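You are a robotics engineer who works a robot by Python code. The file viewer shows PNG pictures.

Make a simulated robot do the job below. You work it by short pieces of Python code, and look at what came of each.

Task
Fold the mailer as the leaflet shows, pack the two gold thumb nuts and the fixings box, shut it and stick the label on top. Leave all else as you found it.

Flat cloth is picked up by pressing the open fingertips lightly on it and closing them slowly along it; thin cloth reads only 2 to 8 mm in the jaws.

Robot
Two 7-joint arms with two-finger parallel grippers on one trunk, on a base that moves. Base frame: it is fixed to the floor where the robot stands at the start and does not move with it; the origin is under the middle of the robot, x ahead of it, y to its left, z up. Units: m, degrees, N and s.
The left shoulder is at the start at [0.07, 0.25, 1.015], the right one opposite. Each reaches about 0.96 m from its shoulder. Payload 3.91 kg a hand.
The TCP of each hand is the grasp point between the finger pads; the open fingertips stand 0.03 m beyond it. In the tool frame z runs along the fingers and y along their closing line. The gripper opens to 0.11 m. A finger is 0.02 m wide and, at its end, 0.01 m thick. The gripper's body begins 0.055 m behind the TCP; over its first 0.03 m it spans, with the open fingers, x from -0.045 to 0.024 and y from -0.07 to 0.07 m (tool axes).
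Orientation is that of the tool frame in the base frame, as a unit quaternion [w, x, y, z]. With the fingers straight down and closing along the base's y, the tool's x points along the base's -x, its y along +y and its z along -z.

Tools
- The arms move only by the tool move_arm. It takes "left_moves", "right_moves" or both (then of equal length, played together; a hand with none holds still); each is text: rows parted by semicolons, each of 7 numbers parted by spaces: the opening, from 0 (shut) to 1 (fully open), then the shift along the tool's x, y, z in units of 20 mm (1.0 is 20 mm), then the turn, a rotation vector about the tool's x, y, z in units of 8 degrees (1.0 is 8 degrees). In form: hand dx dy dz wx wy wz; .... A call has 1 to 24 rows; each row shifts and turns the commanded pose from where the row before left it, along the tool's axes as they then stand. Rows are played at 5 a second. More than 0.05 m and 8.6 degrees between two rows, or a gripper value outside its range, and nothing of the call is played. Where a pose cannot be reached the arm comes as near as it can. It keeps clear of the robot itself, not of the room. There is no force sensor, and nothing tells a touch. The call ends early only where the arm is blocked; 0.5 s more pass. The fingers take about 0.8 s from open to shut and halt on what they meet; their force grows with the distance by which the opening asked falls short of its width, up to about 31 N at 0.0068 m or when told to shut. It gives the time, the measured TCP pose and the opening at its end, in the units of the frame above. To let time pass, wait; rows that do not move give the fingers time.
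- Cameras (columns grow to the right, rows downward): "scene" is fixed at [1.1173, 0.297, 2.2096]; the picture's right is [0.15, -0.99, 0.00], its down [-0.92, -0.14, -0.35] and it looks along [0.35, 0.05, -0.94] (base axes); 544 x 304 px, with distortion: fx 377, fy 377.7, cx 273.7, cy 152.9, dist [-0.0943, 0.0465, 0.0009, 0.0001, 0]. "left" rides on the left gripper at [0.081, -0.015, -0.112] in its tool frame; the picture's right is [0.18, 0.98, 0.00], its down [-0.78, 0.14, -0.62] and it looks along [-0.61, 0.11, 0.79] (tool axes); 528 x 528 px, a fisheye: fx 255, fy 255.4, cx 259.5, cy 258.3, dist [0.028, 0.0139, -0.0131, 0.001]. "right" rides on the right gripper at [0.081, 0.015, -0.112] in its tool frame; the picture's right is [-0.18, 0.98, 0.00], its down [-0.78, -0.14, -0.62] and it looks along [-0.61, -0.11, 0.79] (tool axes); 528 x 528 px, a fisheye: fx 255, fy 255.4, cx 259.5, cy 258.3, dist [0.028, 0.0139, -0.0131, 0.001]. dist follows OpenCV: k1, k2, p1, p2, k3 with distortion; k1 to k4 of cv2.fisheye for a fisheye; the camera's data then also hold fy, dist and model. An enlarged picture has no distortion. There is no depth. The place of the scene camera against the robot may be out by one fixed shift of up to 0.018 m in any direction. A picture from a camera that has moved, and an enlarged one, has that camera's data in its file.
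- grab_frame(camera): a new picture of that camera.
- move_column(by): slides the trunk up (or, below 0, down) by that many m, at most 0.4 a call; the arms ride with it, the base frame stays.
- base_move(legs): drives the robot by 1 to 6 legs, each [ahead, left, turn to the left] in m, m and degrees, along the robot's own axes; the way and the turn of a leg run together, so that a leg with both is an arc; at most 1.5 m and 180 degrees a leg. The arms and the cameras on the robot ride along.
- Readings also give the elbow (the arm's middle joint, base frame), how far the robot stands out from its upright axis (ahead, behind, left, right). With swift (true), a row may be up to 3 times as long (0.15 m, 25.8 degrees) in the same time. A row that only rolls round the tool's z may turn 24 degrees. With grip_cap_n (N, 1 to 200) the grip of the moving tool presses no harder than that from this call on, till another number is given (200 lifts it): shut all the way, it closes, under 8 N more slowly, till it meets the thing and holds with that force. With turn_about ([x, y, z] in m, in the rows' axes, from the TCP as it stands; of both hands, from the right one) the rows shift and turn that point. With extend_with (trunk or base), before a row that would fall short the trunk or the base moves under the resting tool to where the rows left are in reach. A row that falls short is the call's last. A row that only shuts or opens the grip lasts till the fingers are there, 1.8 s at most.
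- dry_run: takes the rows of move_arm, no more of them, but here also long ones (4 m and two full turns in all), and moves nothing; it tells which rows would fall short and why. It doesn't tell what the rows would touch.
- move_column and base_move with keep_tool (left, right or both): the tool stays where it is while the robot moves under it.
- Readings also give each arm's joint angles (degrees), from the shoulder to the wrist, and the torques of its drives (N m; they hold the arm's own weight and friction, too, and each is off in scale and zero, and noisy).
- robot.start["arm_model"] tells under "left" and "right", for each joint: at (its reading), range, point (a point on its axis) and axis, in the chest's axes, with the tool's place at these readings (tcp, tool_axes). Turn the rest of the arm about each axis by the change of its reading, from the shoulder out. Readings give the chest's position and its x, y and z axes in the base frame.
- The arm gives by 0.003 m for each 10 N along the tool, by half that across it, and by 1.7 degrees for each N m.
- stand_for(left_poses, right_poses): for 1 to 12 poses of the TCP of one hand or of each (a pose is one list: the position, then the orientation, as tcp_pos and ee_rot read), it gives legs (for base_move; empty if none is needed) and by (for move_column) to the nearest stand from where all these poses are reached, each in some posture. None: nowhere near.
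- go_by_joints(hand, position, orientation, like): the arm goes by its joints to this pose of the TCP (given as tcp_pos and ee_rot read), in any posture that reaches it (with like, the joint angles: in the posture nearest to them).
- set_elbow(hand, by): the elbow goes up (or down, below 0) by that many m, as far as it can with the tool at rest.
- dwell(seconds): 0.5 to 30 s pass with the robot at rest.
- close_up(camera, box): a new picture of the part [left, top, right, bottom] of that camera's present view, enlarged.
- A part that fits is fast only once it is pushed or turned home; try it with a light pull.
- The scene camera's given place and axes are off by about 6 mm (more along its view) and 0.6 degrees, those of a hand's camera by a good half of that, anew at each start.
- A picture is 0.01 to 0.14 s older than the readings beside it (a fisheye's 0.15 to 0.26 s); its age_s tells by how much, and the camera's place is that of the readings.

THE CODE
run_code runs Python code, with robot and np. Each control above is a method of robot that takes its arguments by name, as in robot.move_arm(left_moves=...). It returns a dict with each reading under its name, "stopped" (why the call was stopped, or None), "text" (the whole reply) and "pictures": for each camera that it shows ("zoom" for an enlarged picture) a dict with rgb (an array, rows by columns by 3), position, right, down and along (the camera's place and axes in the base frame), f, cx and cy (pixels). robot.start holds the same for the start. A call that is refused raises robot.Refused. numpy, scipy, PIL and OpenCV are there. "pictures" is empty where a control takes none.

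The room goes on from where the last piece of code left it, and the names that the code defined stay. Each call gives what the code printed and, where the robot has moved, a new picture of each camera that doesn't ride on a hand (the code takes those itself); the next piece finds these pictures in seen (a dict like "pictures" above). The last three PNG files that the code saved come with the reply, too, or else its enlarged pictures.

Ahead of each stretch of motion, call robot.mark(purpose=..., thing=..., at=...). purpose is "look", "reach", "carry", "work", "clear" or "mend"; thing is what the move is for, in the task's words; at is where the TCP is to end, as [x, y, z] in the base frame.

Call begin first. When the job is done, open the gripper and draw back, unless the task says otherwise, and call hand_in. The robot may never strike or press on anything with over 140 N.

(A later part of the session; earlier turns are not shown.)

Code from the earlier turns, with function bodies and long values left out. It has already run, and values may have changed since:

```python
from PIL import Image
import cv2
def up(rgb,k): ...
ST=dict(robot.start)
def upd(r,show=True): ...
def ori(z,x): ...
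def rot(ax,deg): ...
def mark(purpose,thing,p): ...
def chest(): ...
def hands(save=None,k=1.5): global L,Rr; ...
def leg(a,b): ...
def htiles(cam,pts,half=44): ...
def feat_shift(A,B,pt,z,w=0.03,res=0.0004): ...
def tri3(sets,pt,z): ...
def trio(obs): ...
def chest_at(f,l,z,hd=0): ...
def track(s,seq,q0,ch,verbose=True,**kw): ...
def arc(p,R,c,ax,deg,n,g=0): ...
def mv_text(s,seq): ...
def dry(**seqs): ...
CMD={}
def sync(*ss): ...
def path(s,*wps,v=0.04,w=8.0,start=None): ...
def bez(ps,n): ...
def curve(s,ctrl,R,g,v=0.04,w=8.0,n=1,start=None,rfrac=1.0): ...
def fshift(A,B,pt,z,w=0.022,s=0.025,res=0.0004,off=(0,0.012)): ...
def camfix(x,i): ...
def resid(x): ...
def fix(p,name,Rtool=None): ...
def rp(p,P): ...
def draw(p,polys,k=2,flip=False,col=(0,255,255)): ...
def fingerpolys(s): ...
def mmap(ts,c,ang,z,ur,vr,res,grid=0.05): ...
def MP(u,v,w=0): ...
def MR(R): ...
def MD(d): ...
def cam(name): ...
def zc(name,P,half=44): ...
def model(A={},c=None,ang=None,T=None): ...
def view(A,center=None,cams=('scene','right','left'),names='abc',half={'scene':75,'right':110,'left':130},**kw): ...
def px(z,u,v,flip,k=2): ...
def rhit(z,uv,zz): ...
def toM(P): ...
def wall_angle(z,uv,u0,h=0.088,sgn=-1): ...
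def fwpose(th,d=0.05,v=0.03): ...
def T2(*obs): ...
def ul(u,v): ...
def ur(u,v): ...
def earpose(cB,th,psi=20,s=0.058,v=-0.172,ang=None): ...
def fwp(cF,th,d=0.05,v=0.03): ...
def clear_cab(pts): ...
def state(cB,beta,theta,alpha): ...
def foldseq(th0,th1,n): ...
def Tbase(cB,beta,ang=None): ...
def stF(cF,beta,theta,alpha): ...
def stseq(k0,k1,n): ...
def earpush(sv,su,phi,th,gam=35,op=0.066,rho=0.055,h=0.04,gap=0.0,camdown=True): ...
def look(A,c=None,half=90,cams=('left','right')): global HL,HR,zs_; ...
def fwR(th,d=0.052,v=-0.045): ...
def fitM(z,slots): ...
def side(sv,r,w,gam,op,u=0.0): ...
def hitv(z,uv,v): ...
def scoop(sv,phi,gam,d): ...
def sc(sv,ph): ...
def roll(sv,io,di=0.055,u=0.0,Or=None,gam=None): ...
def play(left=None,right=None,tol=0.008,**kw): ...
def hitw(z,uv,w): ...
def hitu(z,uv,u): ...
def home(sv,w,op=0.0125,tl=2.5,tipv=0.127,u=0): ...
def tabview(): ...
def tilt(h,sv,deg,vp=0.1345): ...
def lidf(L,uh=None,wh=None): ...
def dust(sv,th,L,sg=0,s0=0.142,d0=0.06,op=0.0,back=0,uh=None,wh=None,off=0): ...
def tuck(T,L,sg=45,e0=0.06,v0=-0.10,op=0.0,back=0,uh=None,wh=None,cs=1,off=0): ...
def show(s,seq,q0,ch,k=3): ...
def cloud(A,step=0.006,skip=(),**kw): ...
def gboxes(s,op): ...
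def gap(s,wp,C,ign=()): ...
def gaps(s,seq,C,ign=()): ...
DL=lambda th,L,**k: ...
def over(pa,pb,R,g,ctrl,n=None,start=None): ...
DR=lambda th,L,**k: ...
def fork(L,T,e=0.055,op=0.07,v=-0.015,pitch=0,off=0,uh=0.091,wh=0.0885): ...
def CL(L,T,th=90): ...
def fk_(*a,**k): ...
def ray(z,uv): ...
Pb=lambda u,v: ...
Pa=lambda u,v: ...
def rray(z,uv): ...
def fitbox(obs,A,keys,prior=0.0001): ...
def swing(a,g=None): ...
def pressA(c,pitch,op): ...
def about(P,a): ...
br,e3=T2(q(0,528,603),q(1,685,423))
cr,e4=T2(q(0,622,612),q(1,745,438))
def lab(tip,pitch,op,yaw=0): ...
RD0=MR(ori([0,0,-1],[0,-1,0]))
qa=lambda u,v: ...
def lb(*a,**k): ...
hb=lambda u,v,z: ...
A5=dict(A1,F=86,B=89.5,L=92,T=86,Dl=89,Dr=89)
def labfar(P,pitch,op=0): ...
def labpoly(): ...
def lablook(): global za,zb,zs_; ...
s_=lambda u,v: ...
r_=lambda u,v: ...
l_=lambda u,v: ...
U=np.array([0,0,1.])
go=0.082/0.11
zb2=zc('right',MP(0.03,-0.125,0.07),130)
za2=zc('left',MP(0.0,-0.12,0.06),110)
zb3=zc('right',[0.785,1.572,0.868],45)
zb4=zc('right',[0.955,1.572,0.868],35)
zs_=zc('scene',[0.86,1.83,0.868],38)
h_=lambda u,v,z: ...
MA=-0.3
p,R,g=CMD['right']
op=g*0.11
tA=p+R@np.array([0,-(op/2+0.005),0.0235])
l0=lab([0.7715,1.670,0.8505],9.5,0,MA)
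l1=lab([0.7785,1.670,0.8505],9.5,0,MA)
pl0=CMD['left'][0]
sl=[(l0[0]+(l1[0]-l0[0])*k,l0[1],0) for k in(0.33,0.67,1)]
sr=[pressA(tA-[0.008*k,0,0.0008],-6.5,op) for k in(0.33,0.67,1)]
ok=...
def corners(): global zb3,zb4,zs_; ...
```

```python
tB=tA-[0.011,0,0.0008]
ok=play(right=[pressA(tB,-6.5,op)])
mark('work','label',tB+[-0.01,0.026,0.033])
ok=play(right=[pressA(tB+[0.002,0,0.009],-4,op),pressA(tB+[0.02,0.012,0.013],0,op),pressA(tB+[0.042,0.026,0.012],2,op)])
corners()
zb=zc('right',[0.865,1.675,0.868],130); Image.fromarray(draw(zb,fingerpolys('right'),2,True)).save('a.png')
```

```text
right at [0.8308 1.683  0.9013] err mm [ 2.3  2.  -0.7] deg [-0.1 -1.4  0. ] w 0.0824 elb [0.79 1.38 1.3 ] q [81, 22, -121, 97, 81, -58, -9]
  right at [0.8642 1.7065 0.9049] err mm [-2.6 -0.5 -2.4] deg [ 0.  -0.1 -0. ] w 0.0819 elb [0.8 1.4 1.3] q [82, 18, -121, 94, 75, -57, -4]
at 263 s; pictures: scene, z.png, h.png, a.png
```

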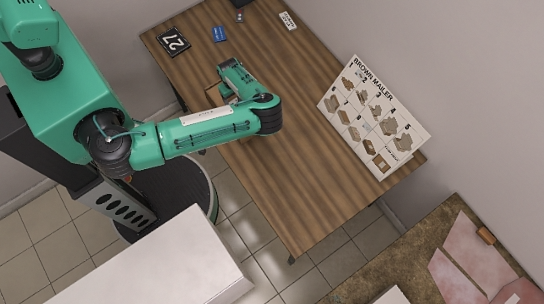

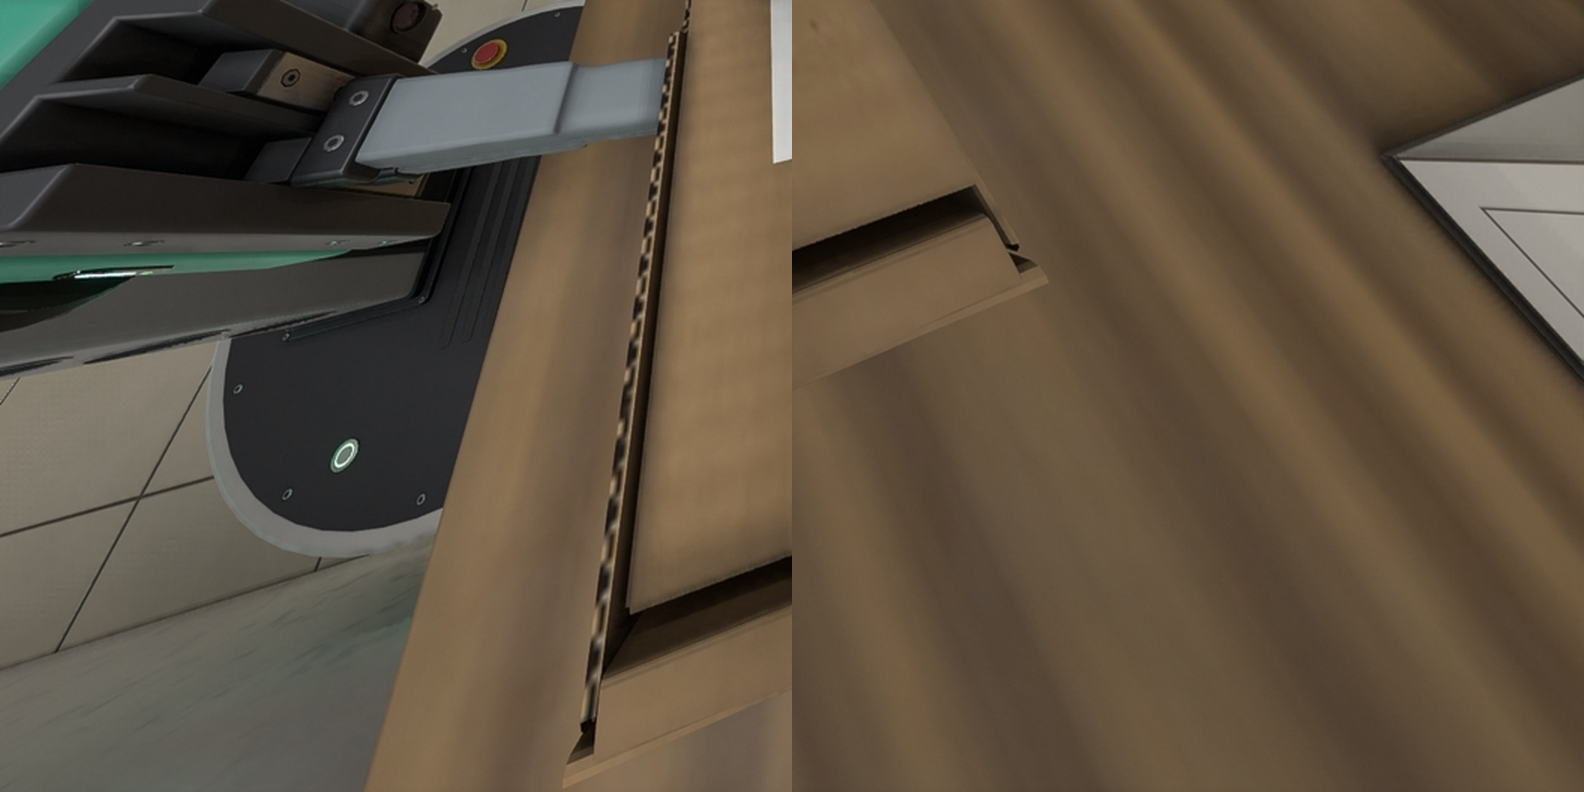

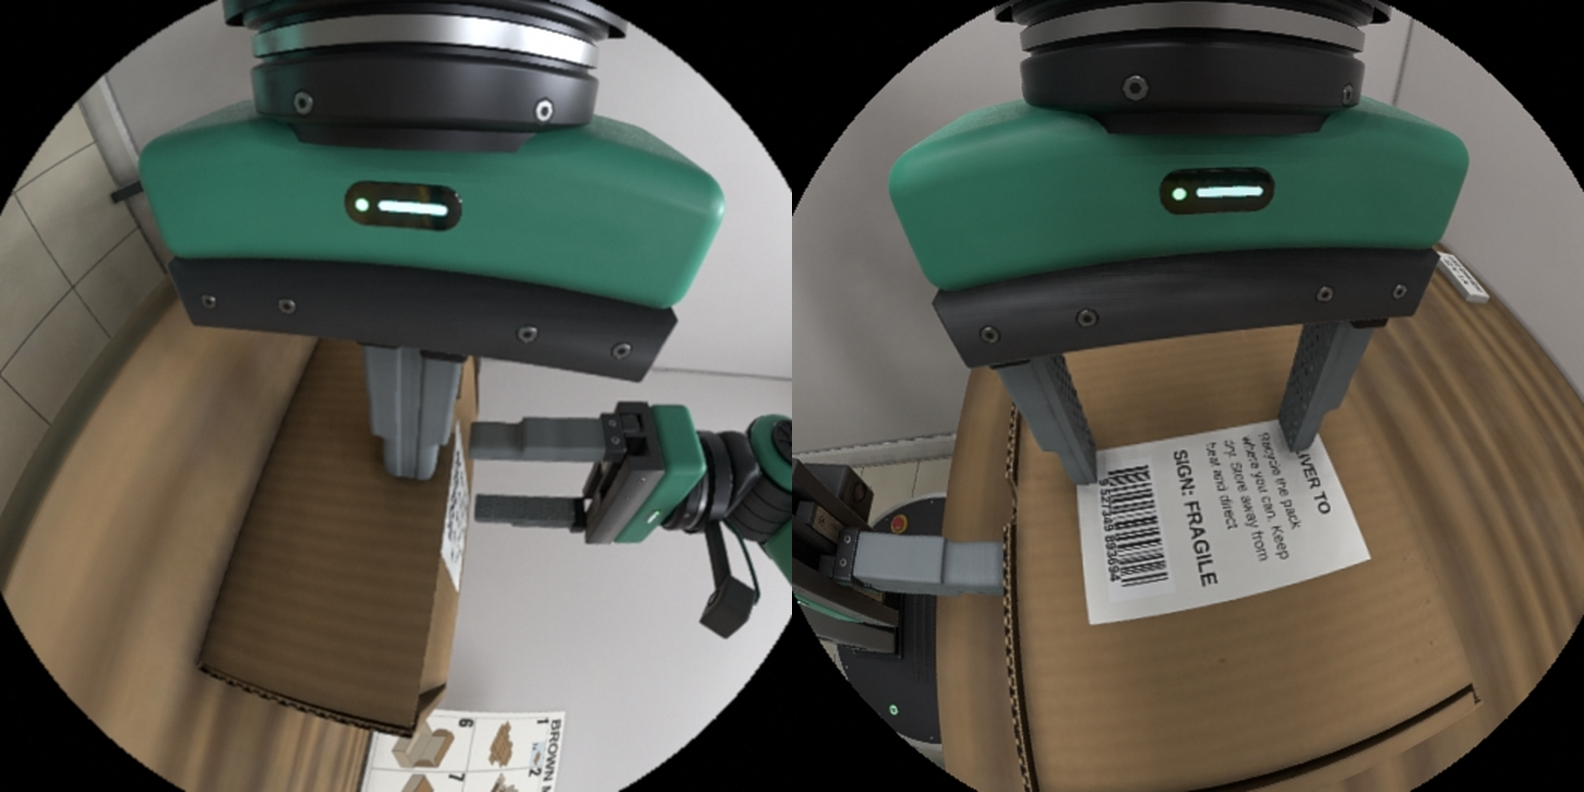

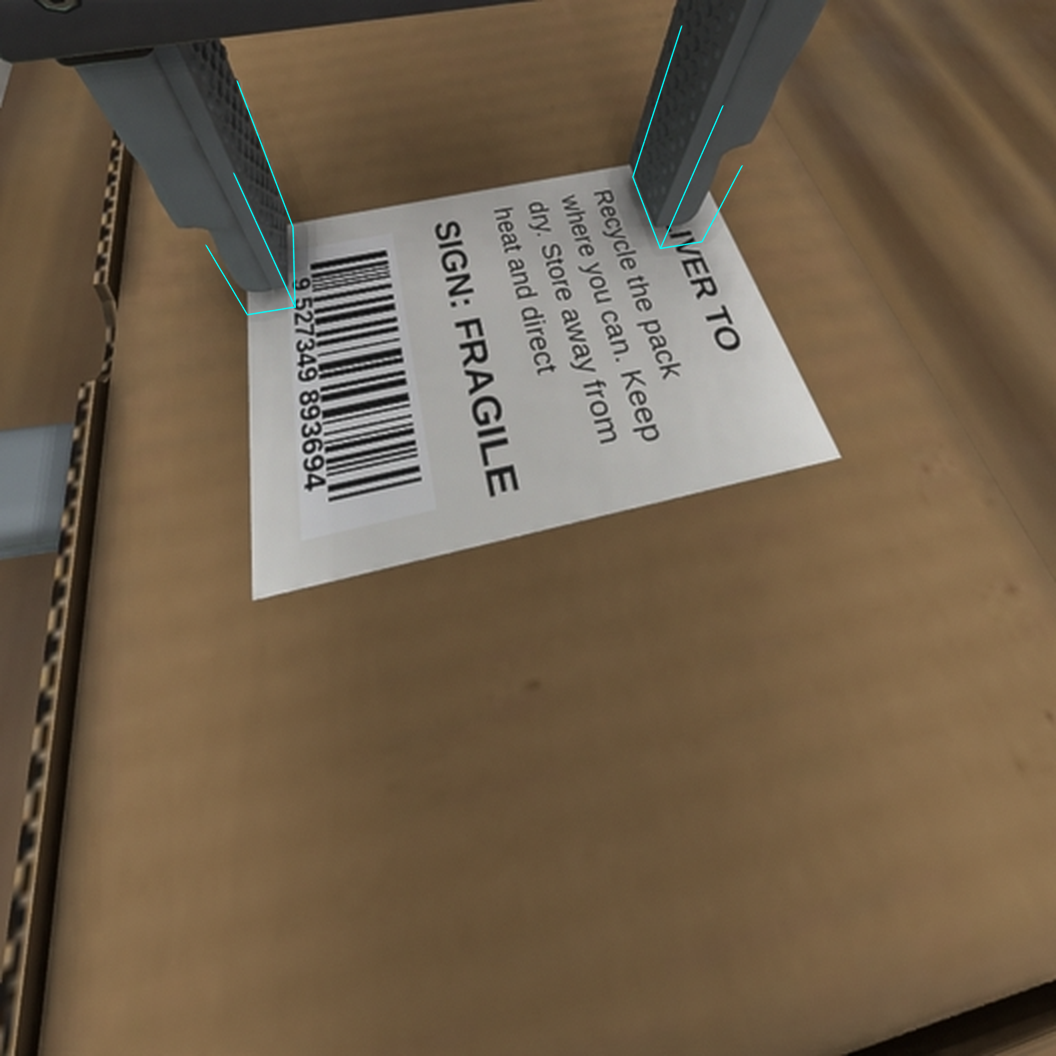

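```python
hb=lambda u,v,z:rhit(zb,px(zb,u,v,True,2),z)
a=hb(253,600,0.866); b=hb(840,458,0.8695); print(a.round(4),b.round(4),hb(630,166,0.8695).round(4))
RT=MR(ori([np.sin(np.radians(2.2)),0,-np.cos(np.radians(2.2))],[0,-1,0]))
cf=(a[0]+b[0])/2+0.0005; cl=(a[1]+b[1])/2+0.038-0.001
c1=np.array([cf,cl+0.025,0.8948]); c2=np.array([cf,cl-0.025,0.8948]); print(c1,c2)
mark('work','label',c1)
ok=play(right=[(c1+U*0.006,RT,go),(c1,RT,go),(c1,RT,go)])
mark('work','label',c2)
if ok: ok=play(right=[(c1+U*0.012,RT,go),((c1+c2)/2+U*0.016,RT,go),(c2+U*0.014,RT,go),(c2+U*0.006,RT,go),(c2,RT,go),(c2,RT,go)])
zb=zc('right',[0.865,1.675,0.868],130); Image.fromarray(draw(zb,[],2,True)).save('a.png'); hands('h.png')
```

```text
[0.8146 1.6457 0.866 ] [0.9288 1.6488 0.8695] [0.9098 1.724  0.8695]
[0.87216243 1.70921385 0.8948    ] [0.87216243 1.65921385 0.8948    ]
  right at [0.87   1.7102 0.8971] err mm [-2.2  1.   2.3] deg [-0.1 -0.1 -0. ] w 0.0818 elb [0.8  1.41 1.3 ] q [81, 18, -121, 92, 76, -57, -6]
  right at [0.8719 1.66   0.898 ] err mm [-0.2  0.8  3.2] deg [ 0.  -0.2 -0. ] w 0.0819 elb [0.79 1.37 1.3 ] q [82, 24, -123, 95, 74, -55, -8]
at 265 s; pictures: scene, a.png, h.png
```

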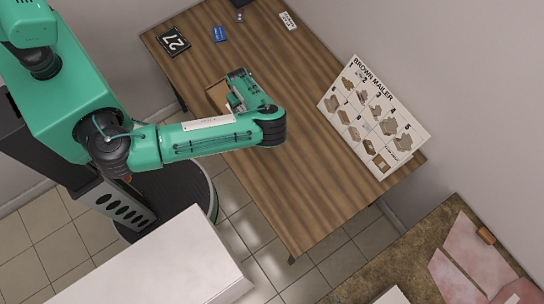

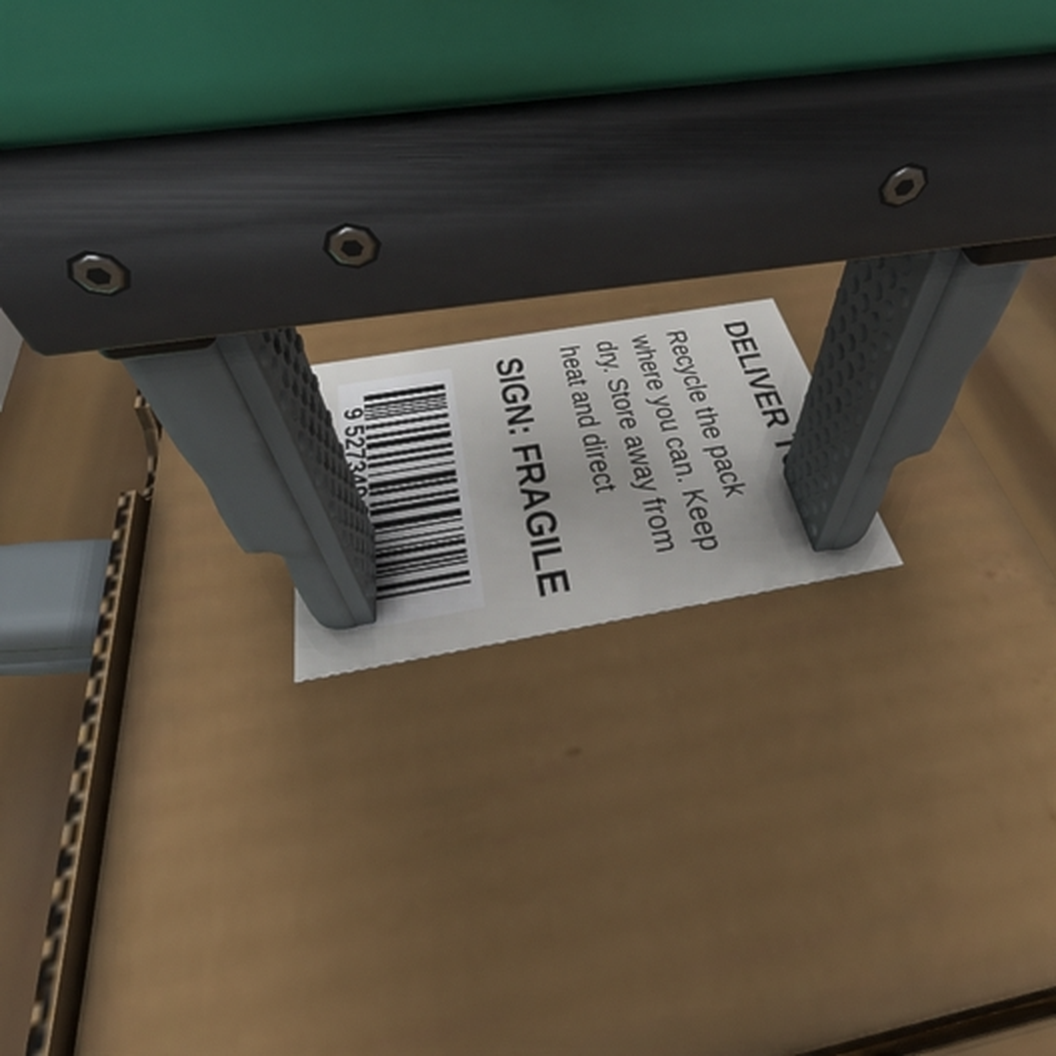

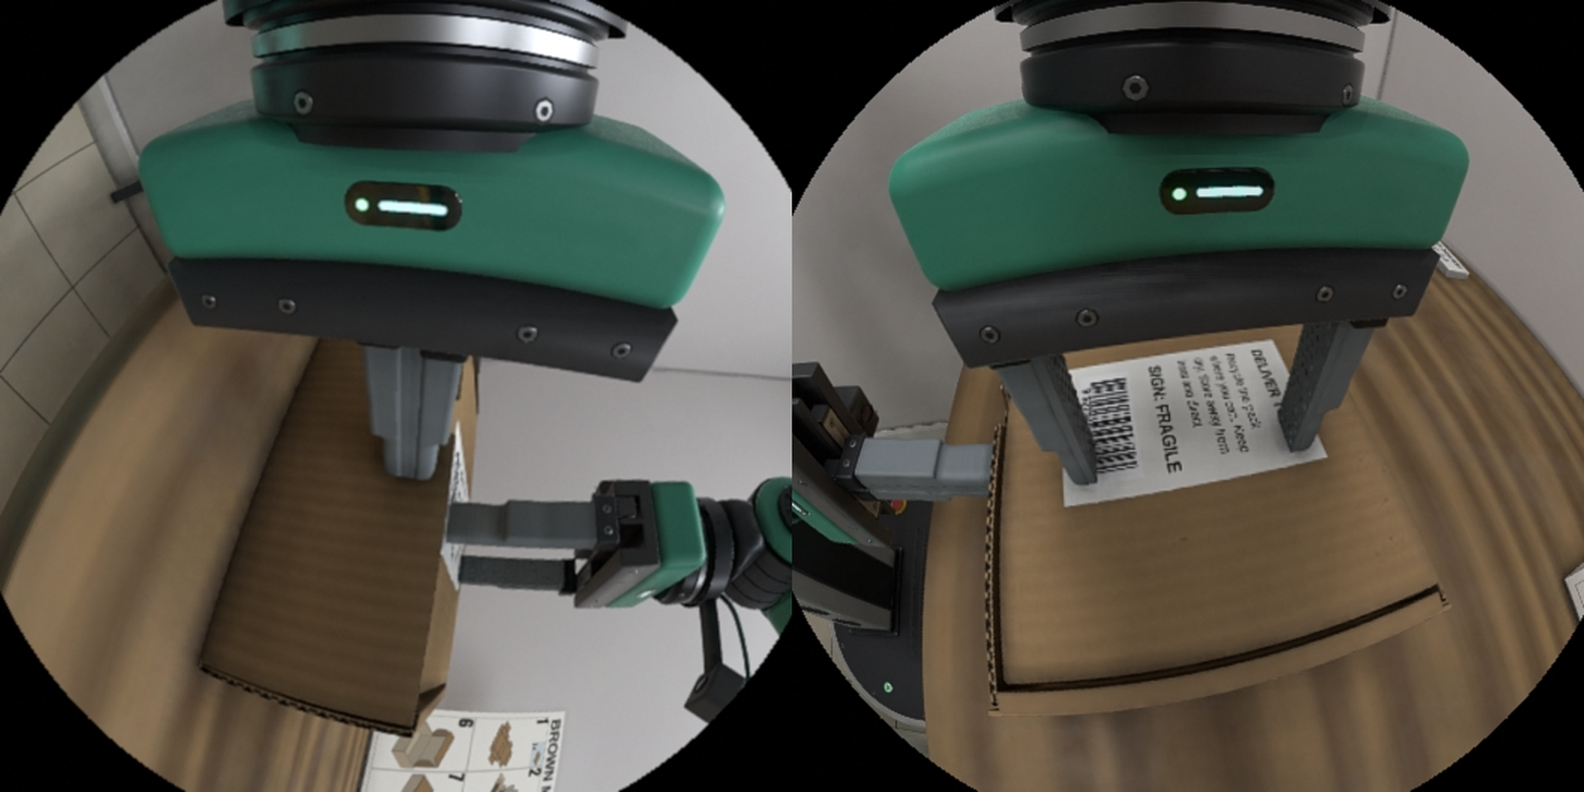

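```python
MC=np.array([0.869,1.701]); C6=cloud(dict(A5,F=86))
p,R,_=CMD['left']; sl=[(p-0.022*R[:,2],R,0.0)]
sl+=curve('left',[p+[-0.045,0.03,0.07],[0.715,1.80,0.985],[0.735,1.90,1.0]],rot('l',8)@R,0.8,start=sl[-1],v=0.04)
pr=CMD['right'][0]; sr=[(pr+U*0.02,RT,go)]
sr+=curve('right',[pr+[0,-0.02,0.11],[0.84,1.50,1.02],[0.82,1.37,1.02]],RD0,0.9,start=sr[-1],v=0.045)
gaps('left',sl,C6); o=track('left',sl,ST['left_joint angles'],chest(),verbose=False); print(o[-1][0].round(0),o[-1][2][3].round(2))
show('right',sr,ST['right_joint angles'],chest(),4)
assert min(gap('left',w,C6)[0] for w in sl)>0.012 and o[-1][2][3][1]<2.21
mark('clear','mailer',sr[-1][0])
ok=play(left=sl,right=sr)
zs_=zc('scene',MP(0,0,0.06),62); up(zs_['rgb'],2).save('a.png'); hands('h.png')
za=zc('left',MP(0,0.0,0.06),90); zb=zc('right',MP(0,0,0.06),90)
Image.fromarray(np.hstack([draw(p,[],1.5,True) for p in(za,zb)])).save('z.png')
```

```text
left 0:16 tip-1/F | 1:28 tip+1/F | 2:38 tip+1/F | 3:50 tip+1/F | 4:59 tip+1/F | 5:67 tip+1/F | 6:72 tip+1/F | 7:78 tip+1/F | 8:93 tip+1/Sl
[-24.  20. -33. 130. 130.  45. -35.] [0.26 2.12 1.01]
   0 [  83.   24. -122.   96.   76.  -56.   -9.] e 0.000 elb [0.79 1.36 1.31] wr [0.86 1.66 1.1 ] cab 0.40
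   4 [  95.   45. -124.  112.   80.  -60.  -19.] e 0.000 elb [0.72 1.24 1.38] wr [0.85 1.53 1.2 ] cab 0.42
   8 [ 101.   69. -129.  114.   81.  -62.  -41.] e 0.000 elb [0.59 1.14 1.39] wr [0.82 1.37 1.21] cab 0.39
  left at [0.7317 1.9001 0.9989] err mm [-3.3  0.1 -1.1] deg [ 0.3 -0.1  0. ] w 0.0885 elb [0.24 2.11 1.01] q [-26, 18, -32, 131, 129, 43, -37]
  right at [0.8182 1.3726 1.02  ] err mm [-1.8  2.6  0. ] deg [-0.1 -0.3 -0. ] w 0.0989 elb [0.58 1.13 1.37] q [96, 70, -123, 116, 79, -65, -40]
at 268 s; pictures: scene, a.png, h.png, z.png
```

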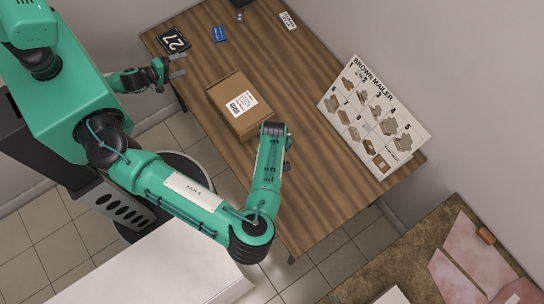

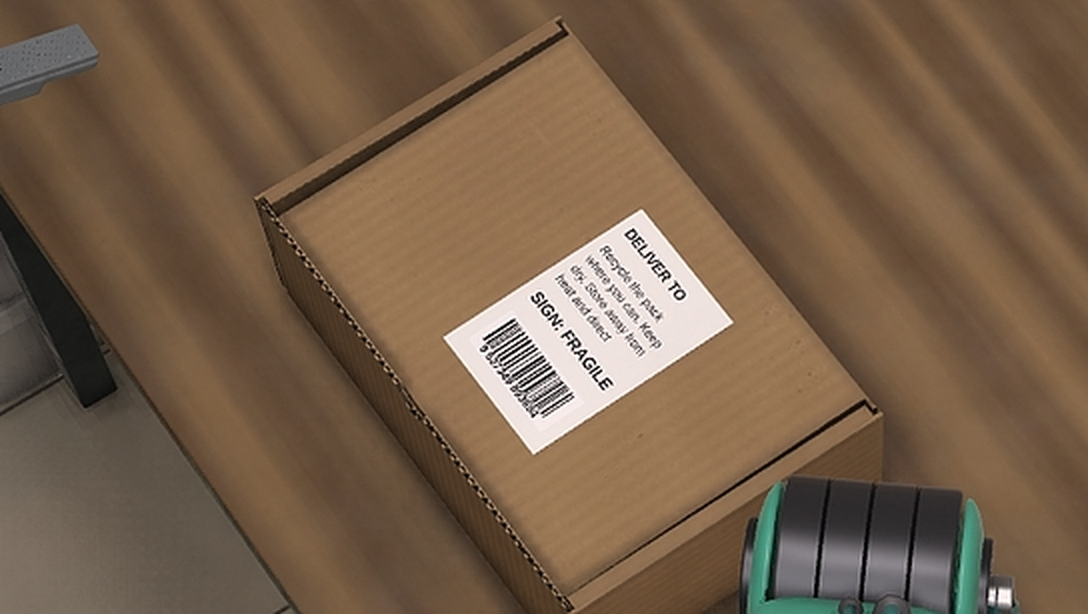

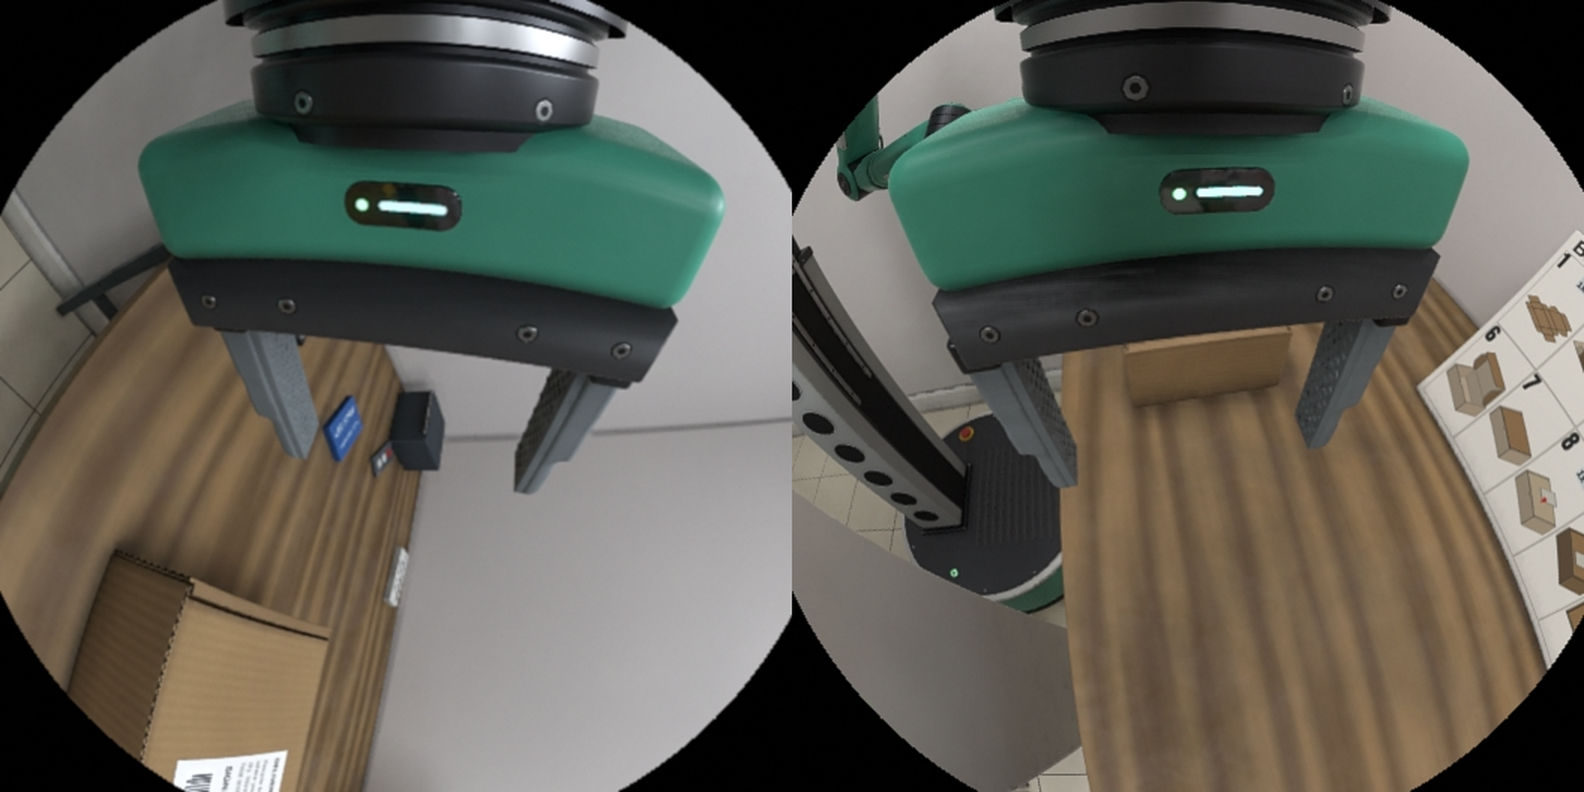

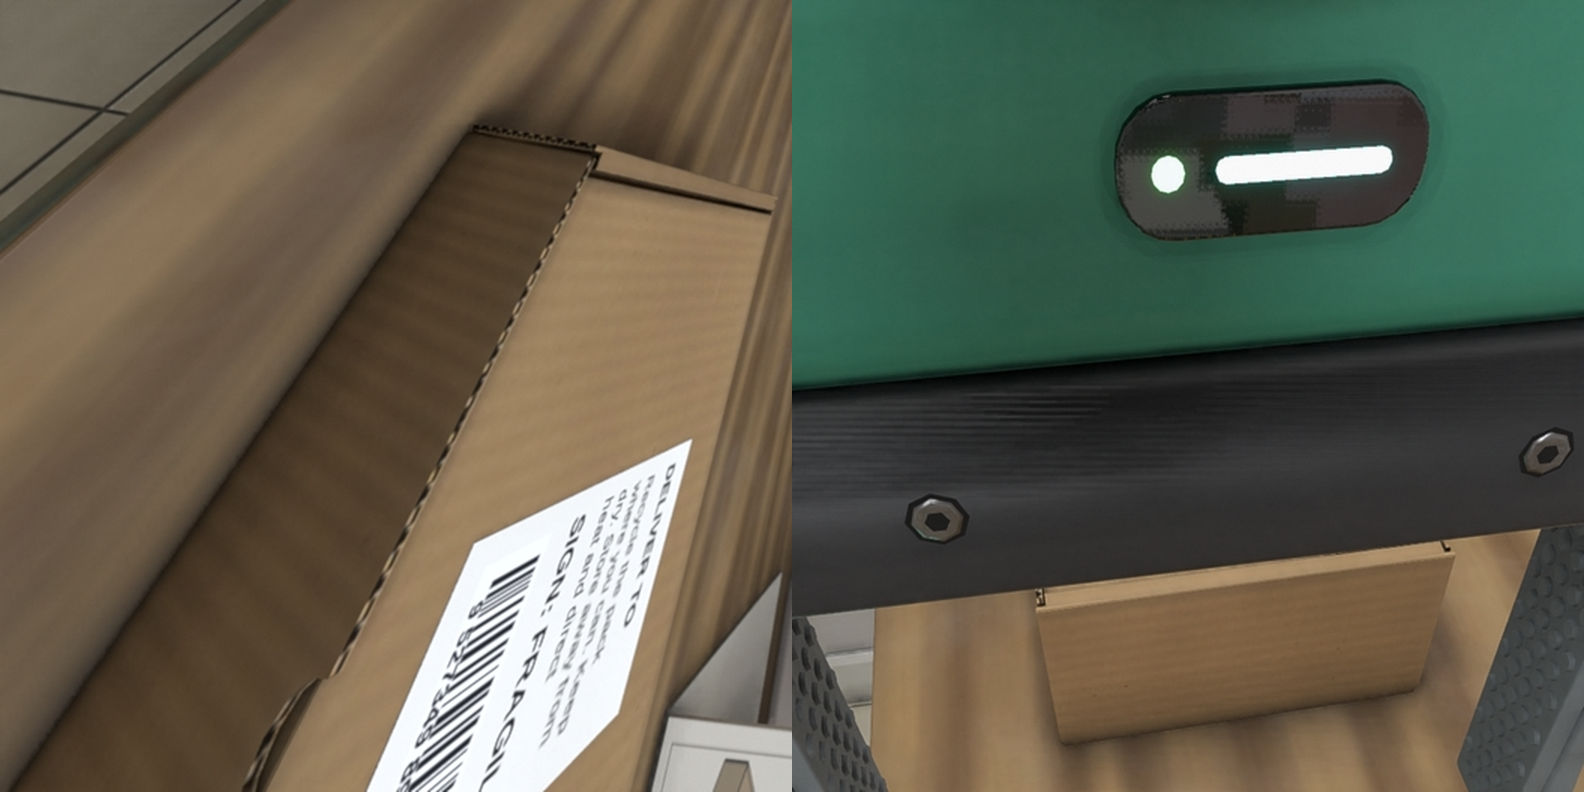

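```python
old=zs_; upd(robot.dwell(seconds=4))
zs_=zc('scene',MP(0,0,0.06),62); up(zs_['rgb'],2).save('a.png')
print('change',np.abs(cv2.GaussianBlur(old['rgb'],(5,5),0).astype(int)-cv2.GaussianBlur(zs_['rgb'],(5,5),0)).max())
g_=lambda u,v,z:rhit(zs_,px(zs_,u,v,False,2),z)
Lb=np.array([g_(443,337,0.867),g_(533,454,0.867),g_(734,323,0.87),g_(641,209,0.87)]); Bx=np.array([g_(254,198,0.872),g_(560,17,0.872),g_(883,414,0.872)])
ctr=(Bx[0]+Bx[2])/2; print('label - box centre',(Lb.mean(0)-ctr).round(4),'turn',np.degrees(np.arctan2(*(Lb[3]-Lb[0])[1::-1])-np.arctan2(*(Bx[1]-Bx[0])[1::-1])).round(1))
S0=robot.start['pictures']['scene']['rgb']; S1=robot.grab_frame(camera='scene')['pictures']['scene']['rgb']
up(np.vstack([S0,S1]),2).save('z.png')
zl=zc('left',[1.15,2.18,0.82],45); Image.fromarray(draw(zl,[[br],[cr]],1.5,True)).save('h.png')
```

```text
change 56
label - box centre [ 0.0027 -0.0159 -0.0035] turn 0.8
at 272 s; pictures: scene, a.png, z.png, h.png
```

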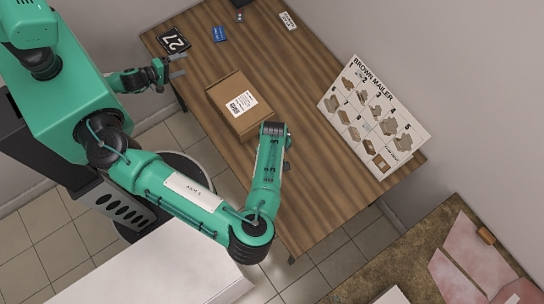

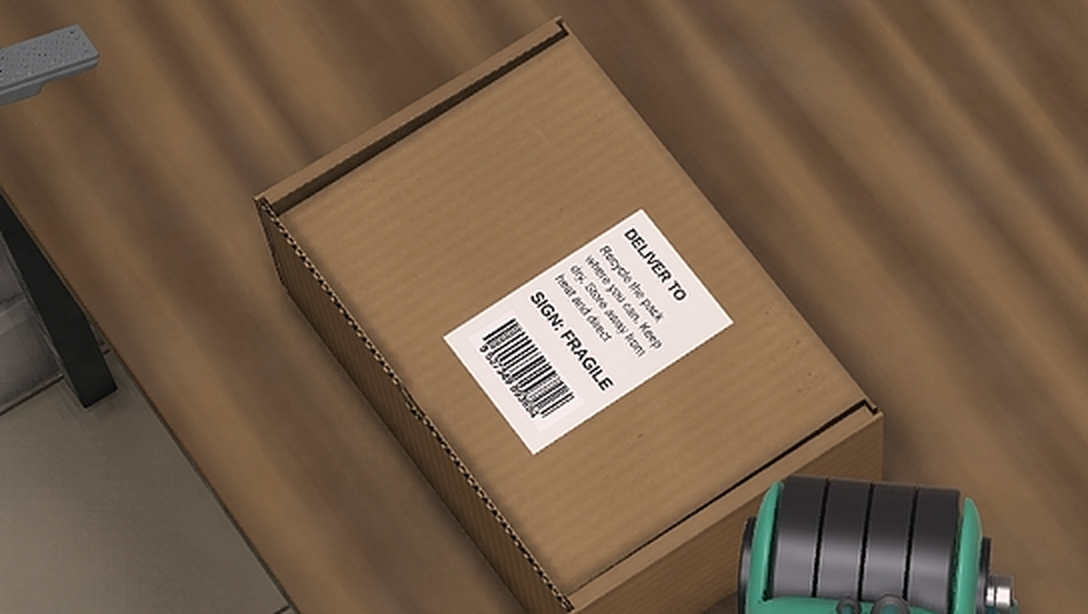

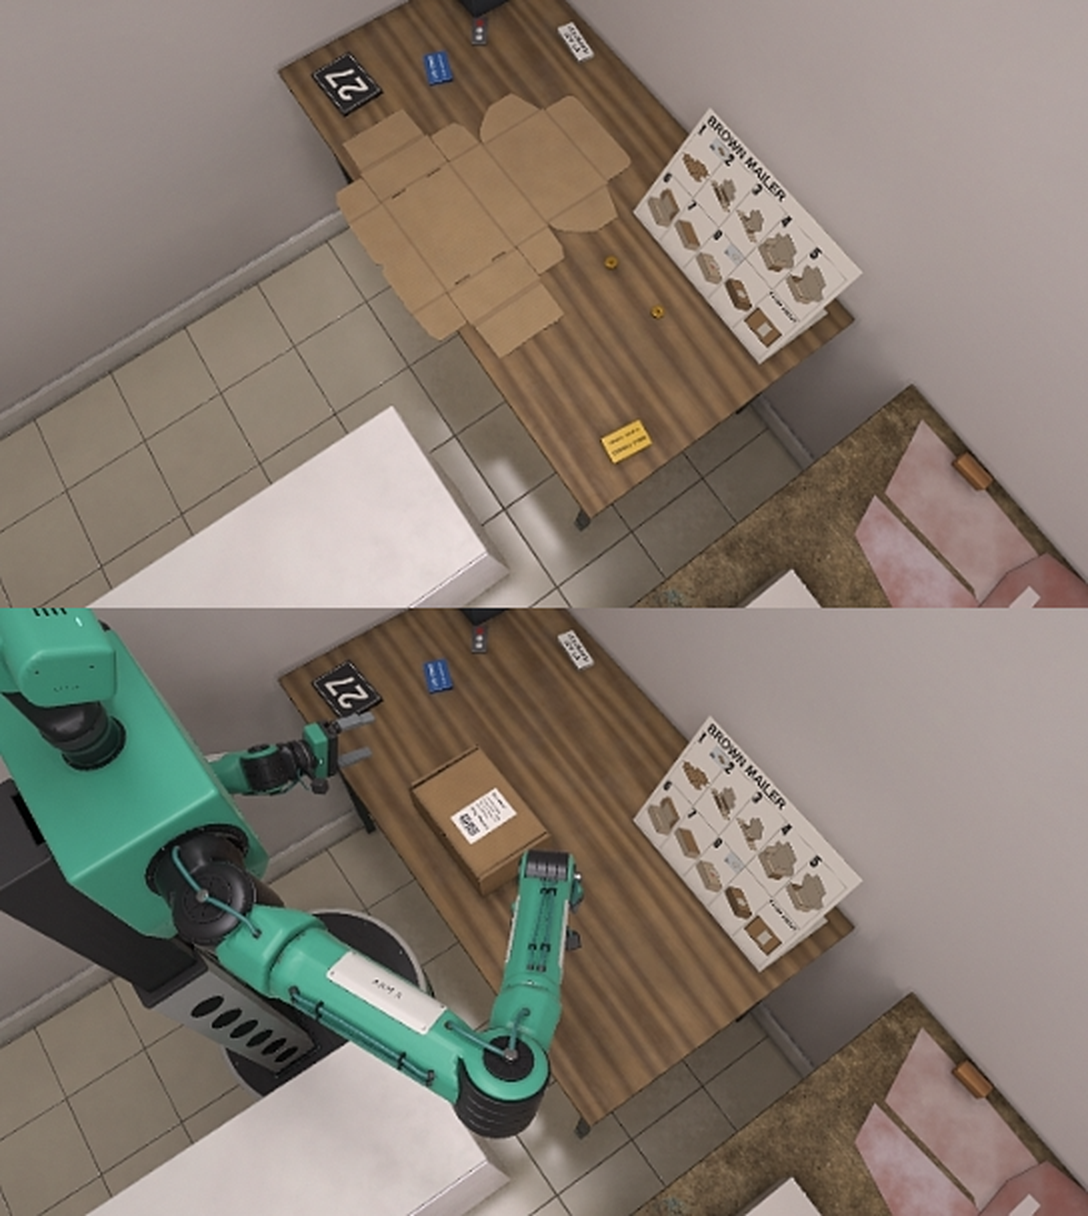

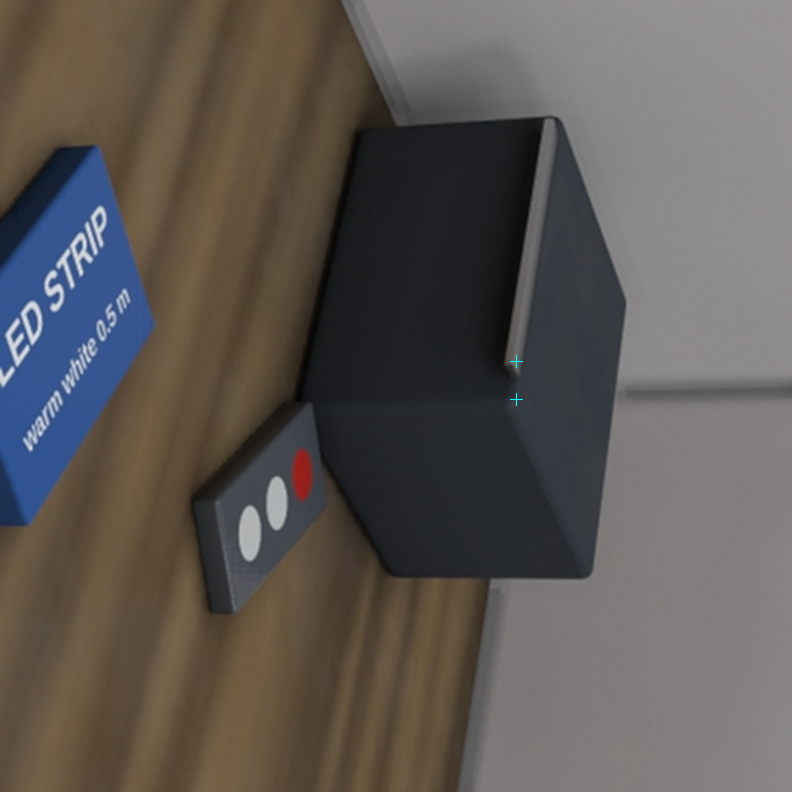

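Request:
hand_in()

```text
Handed in.
```

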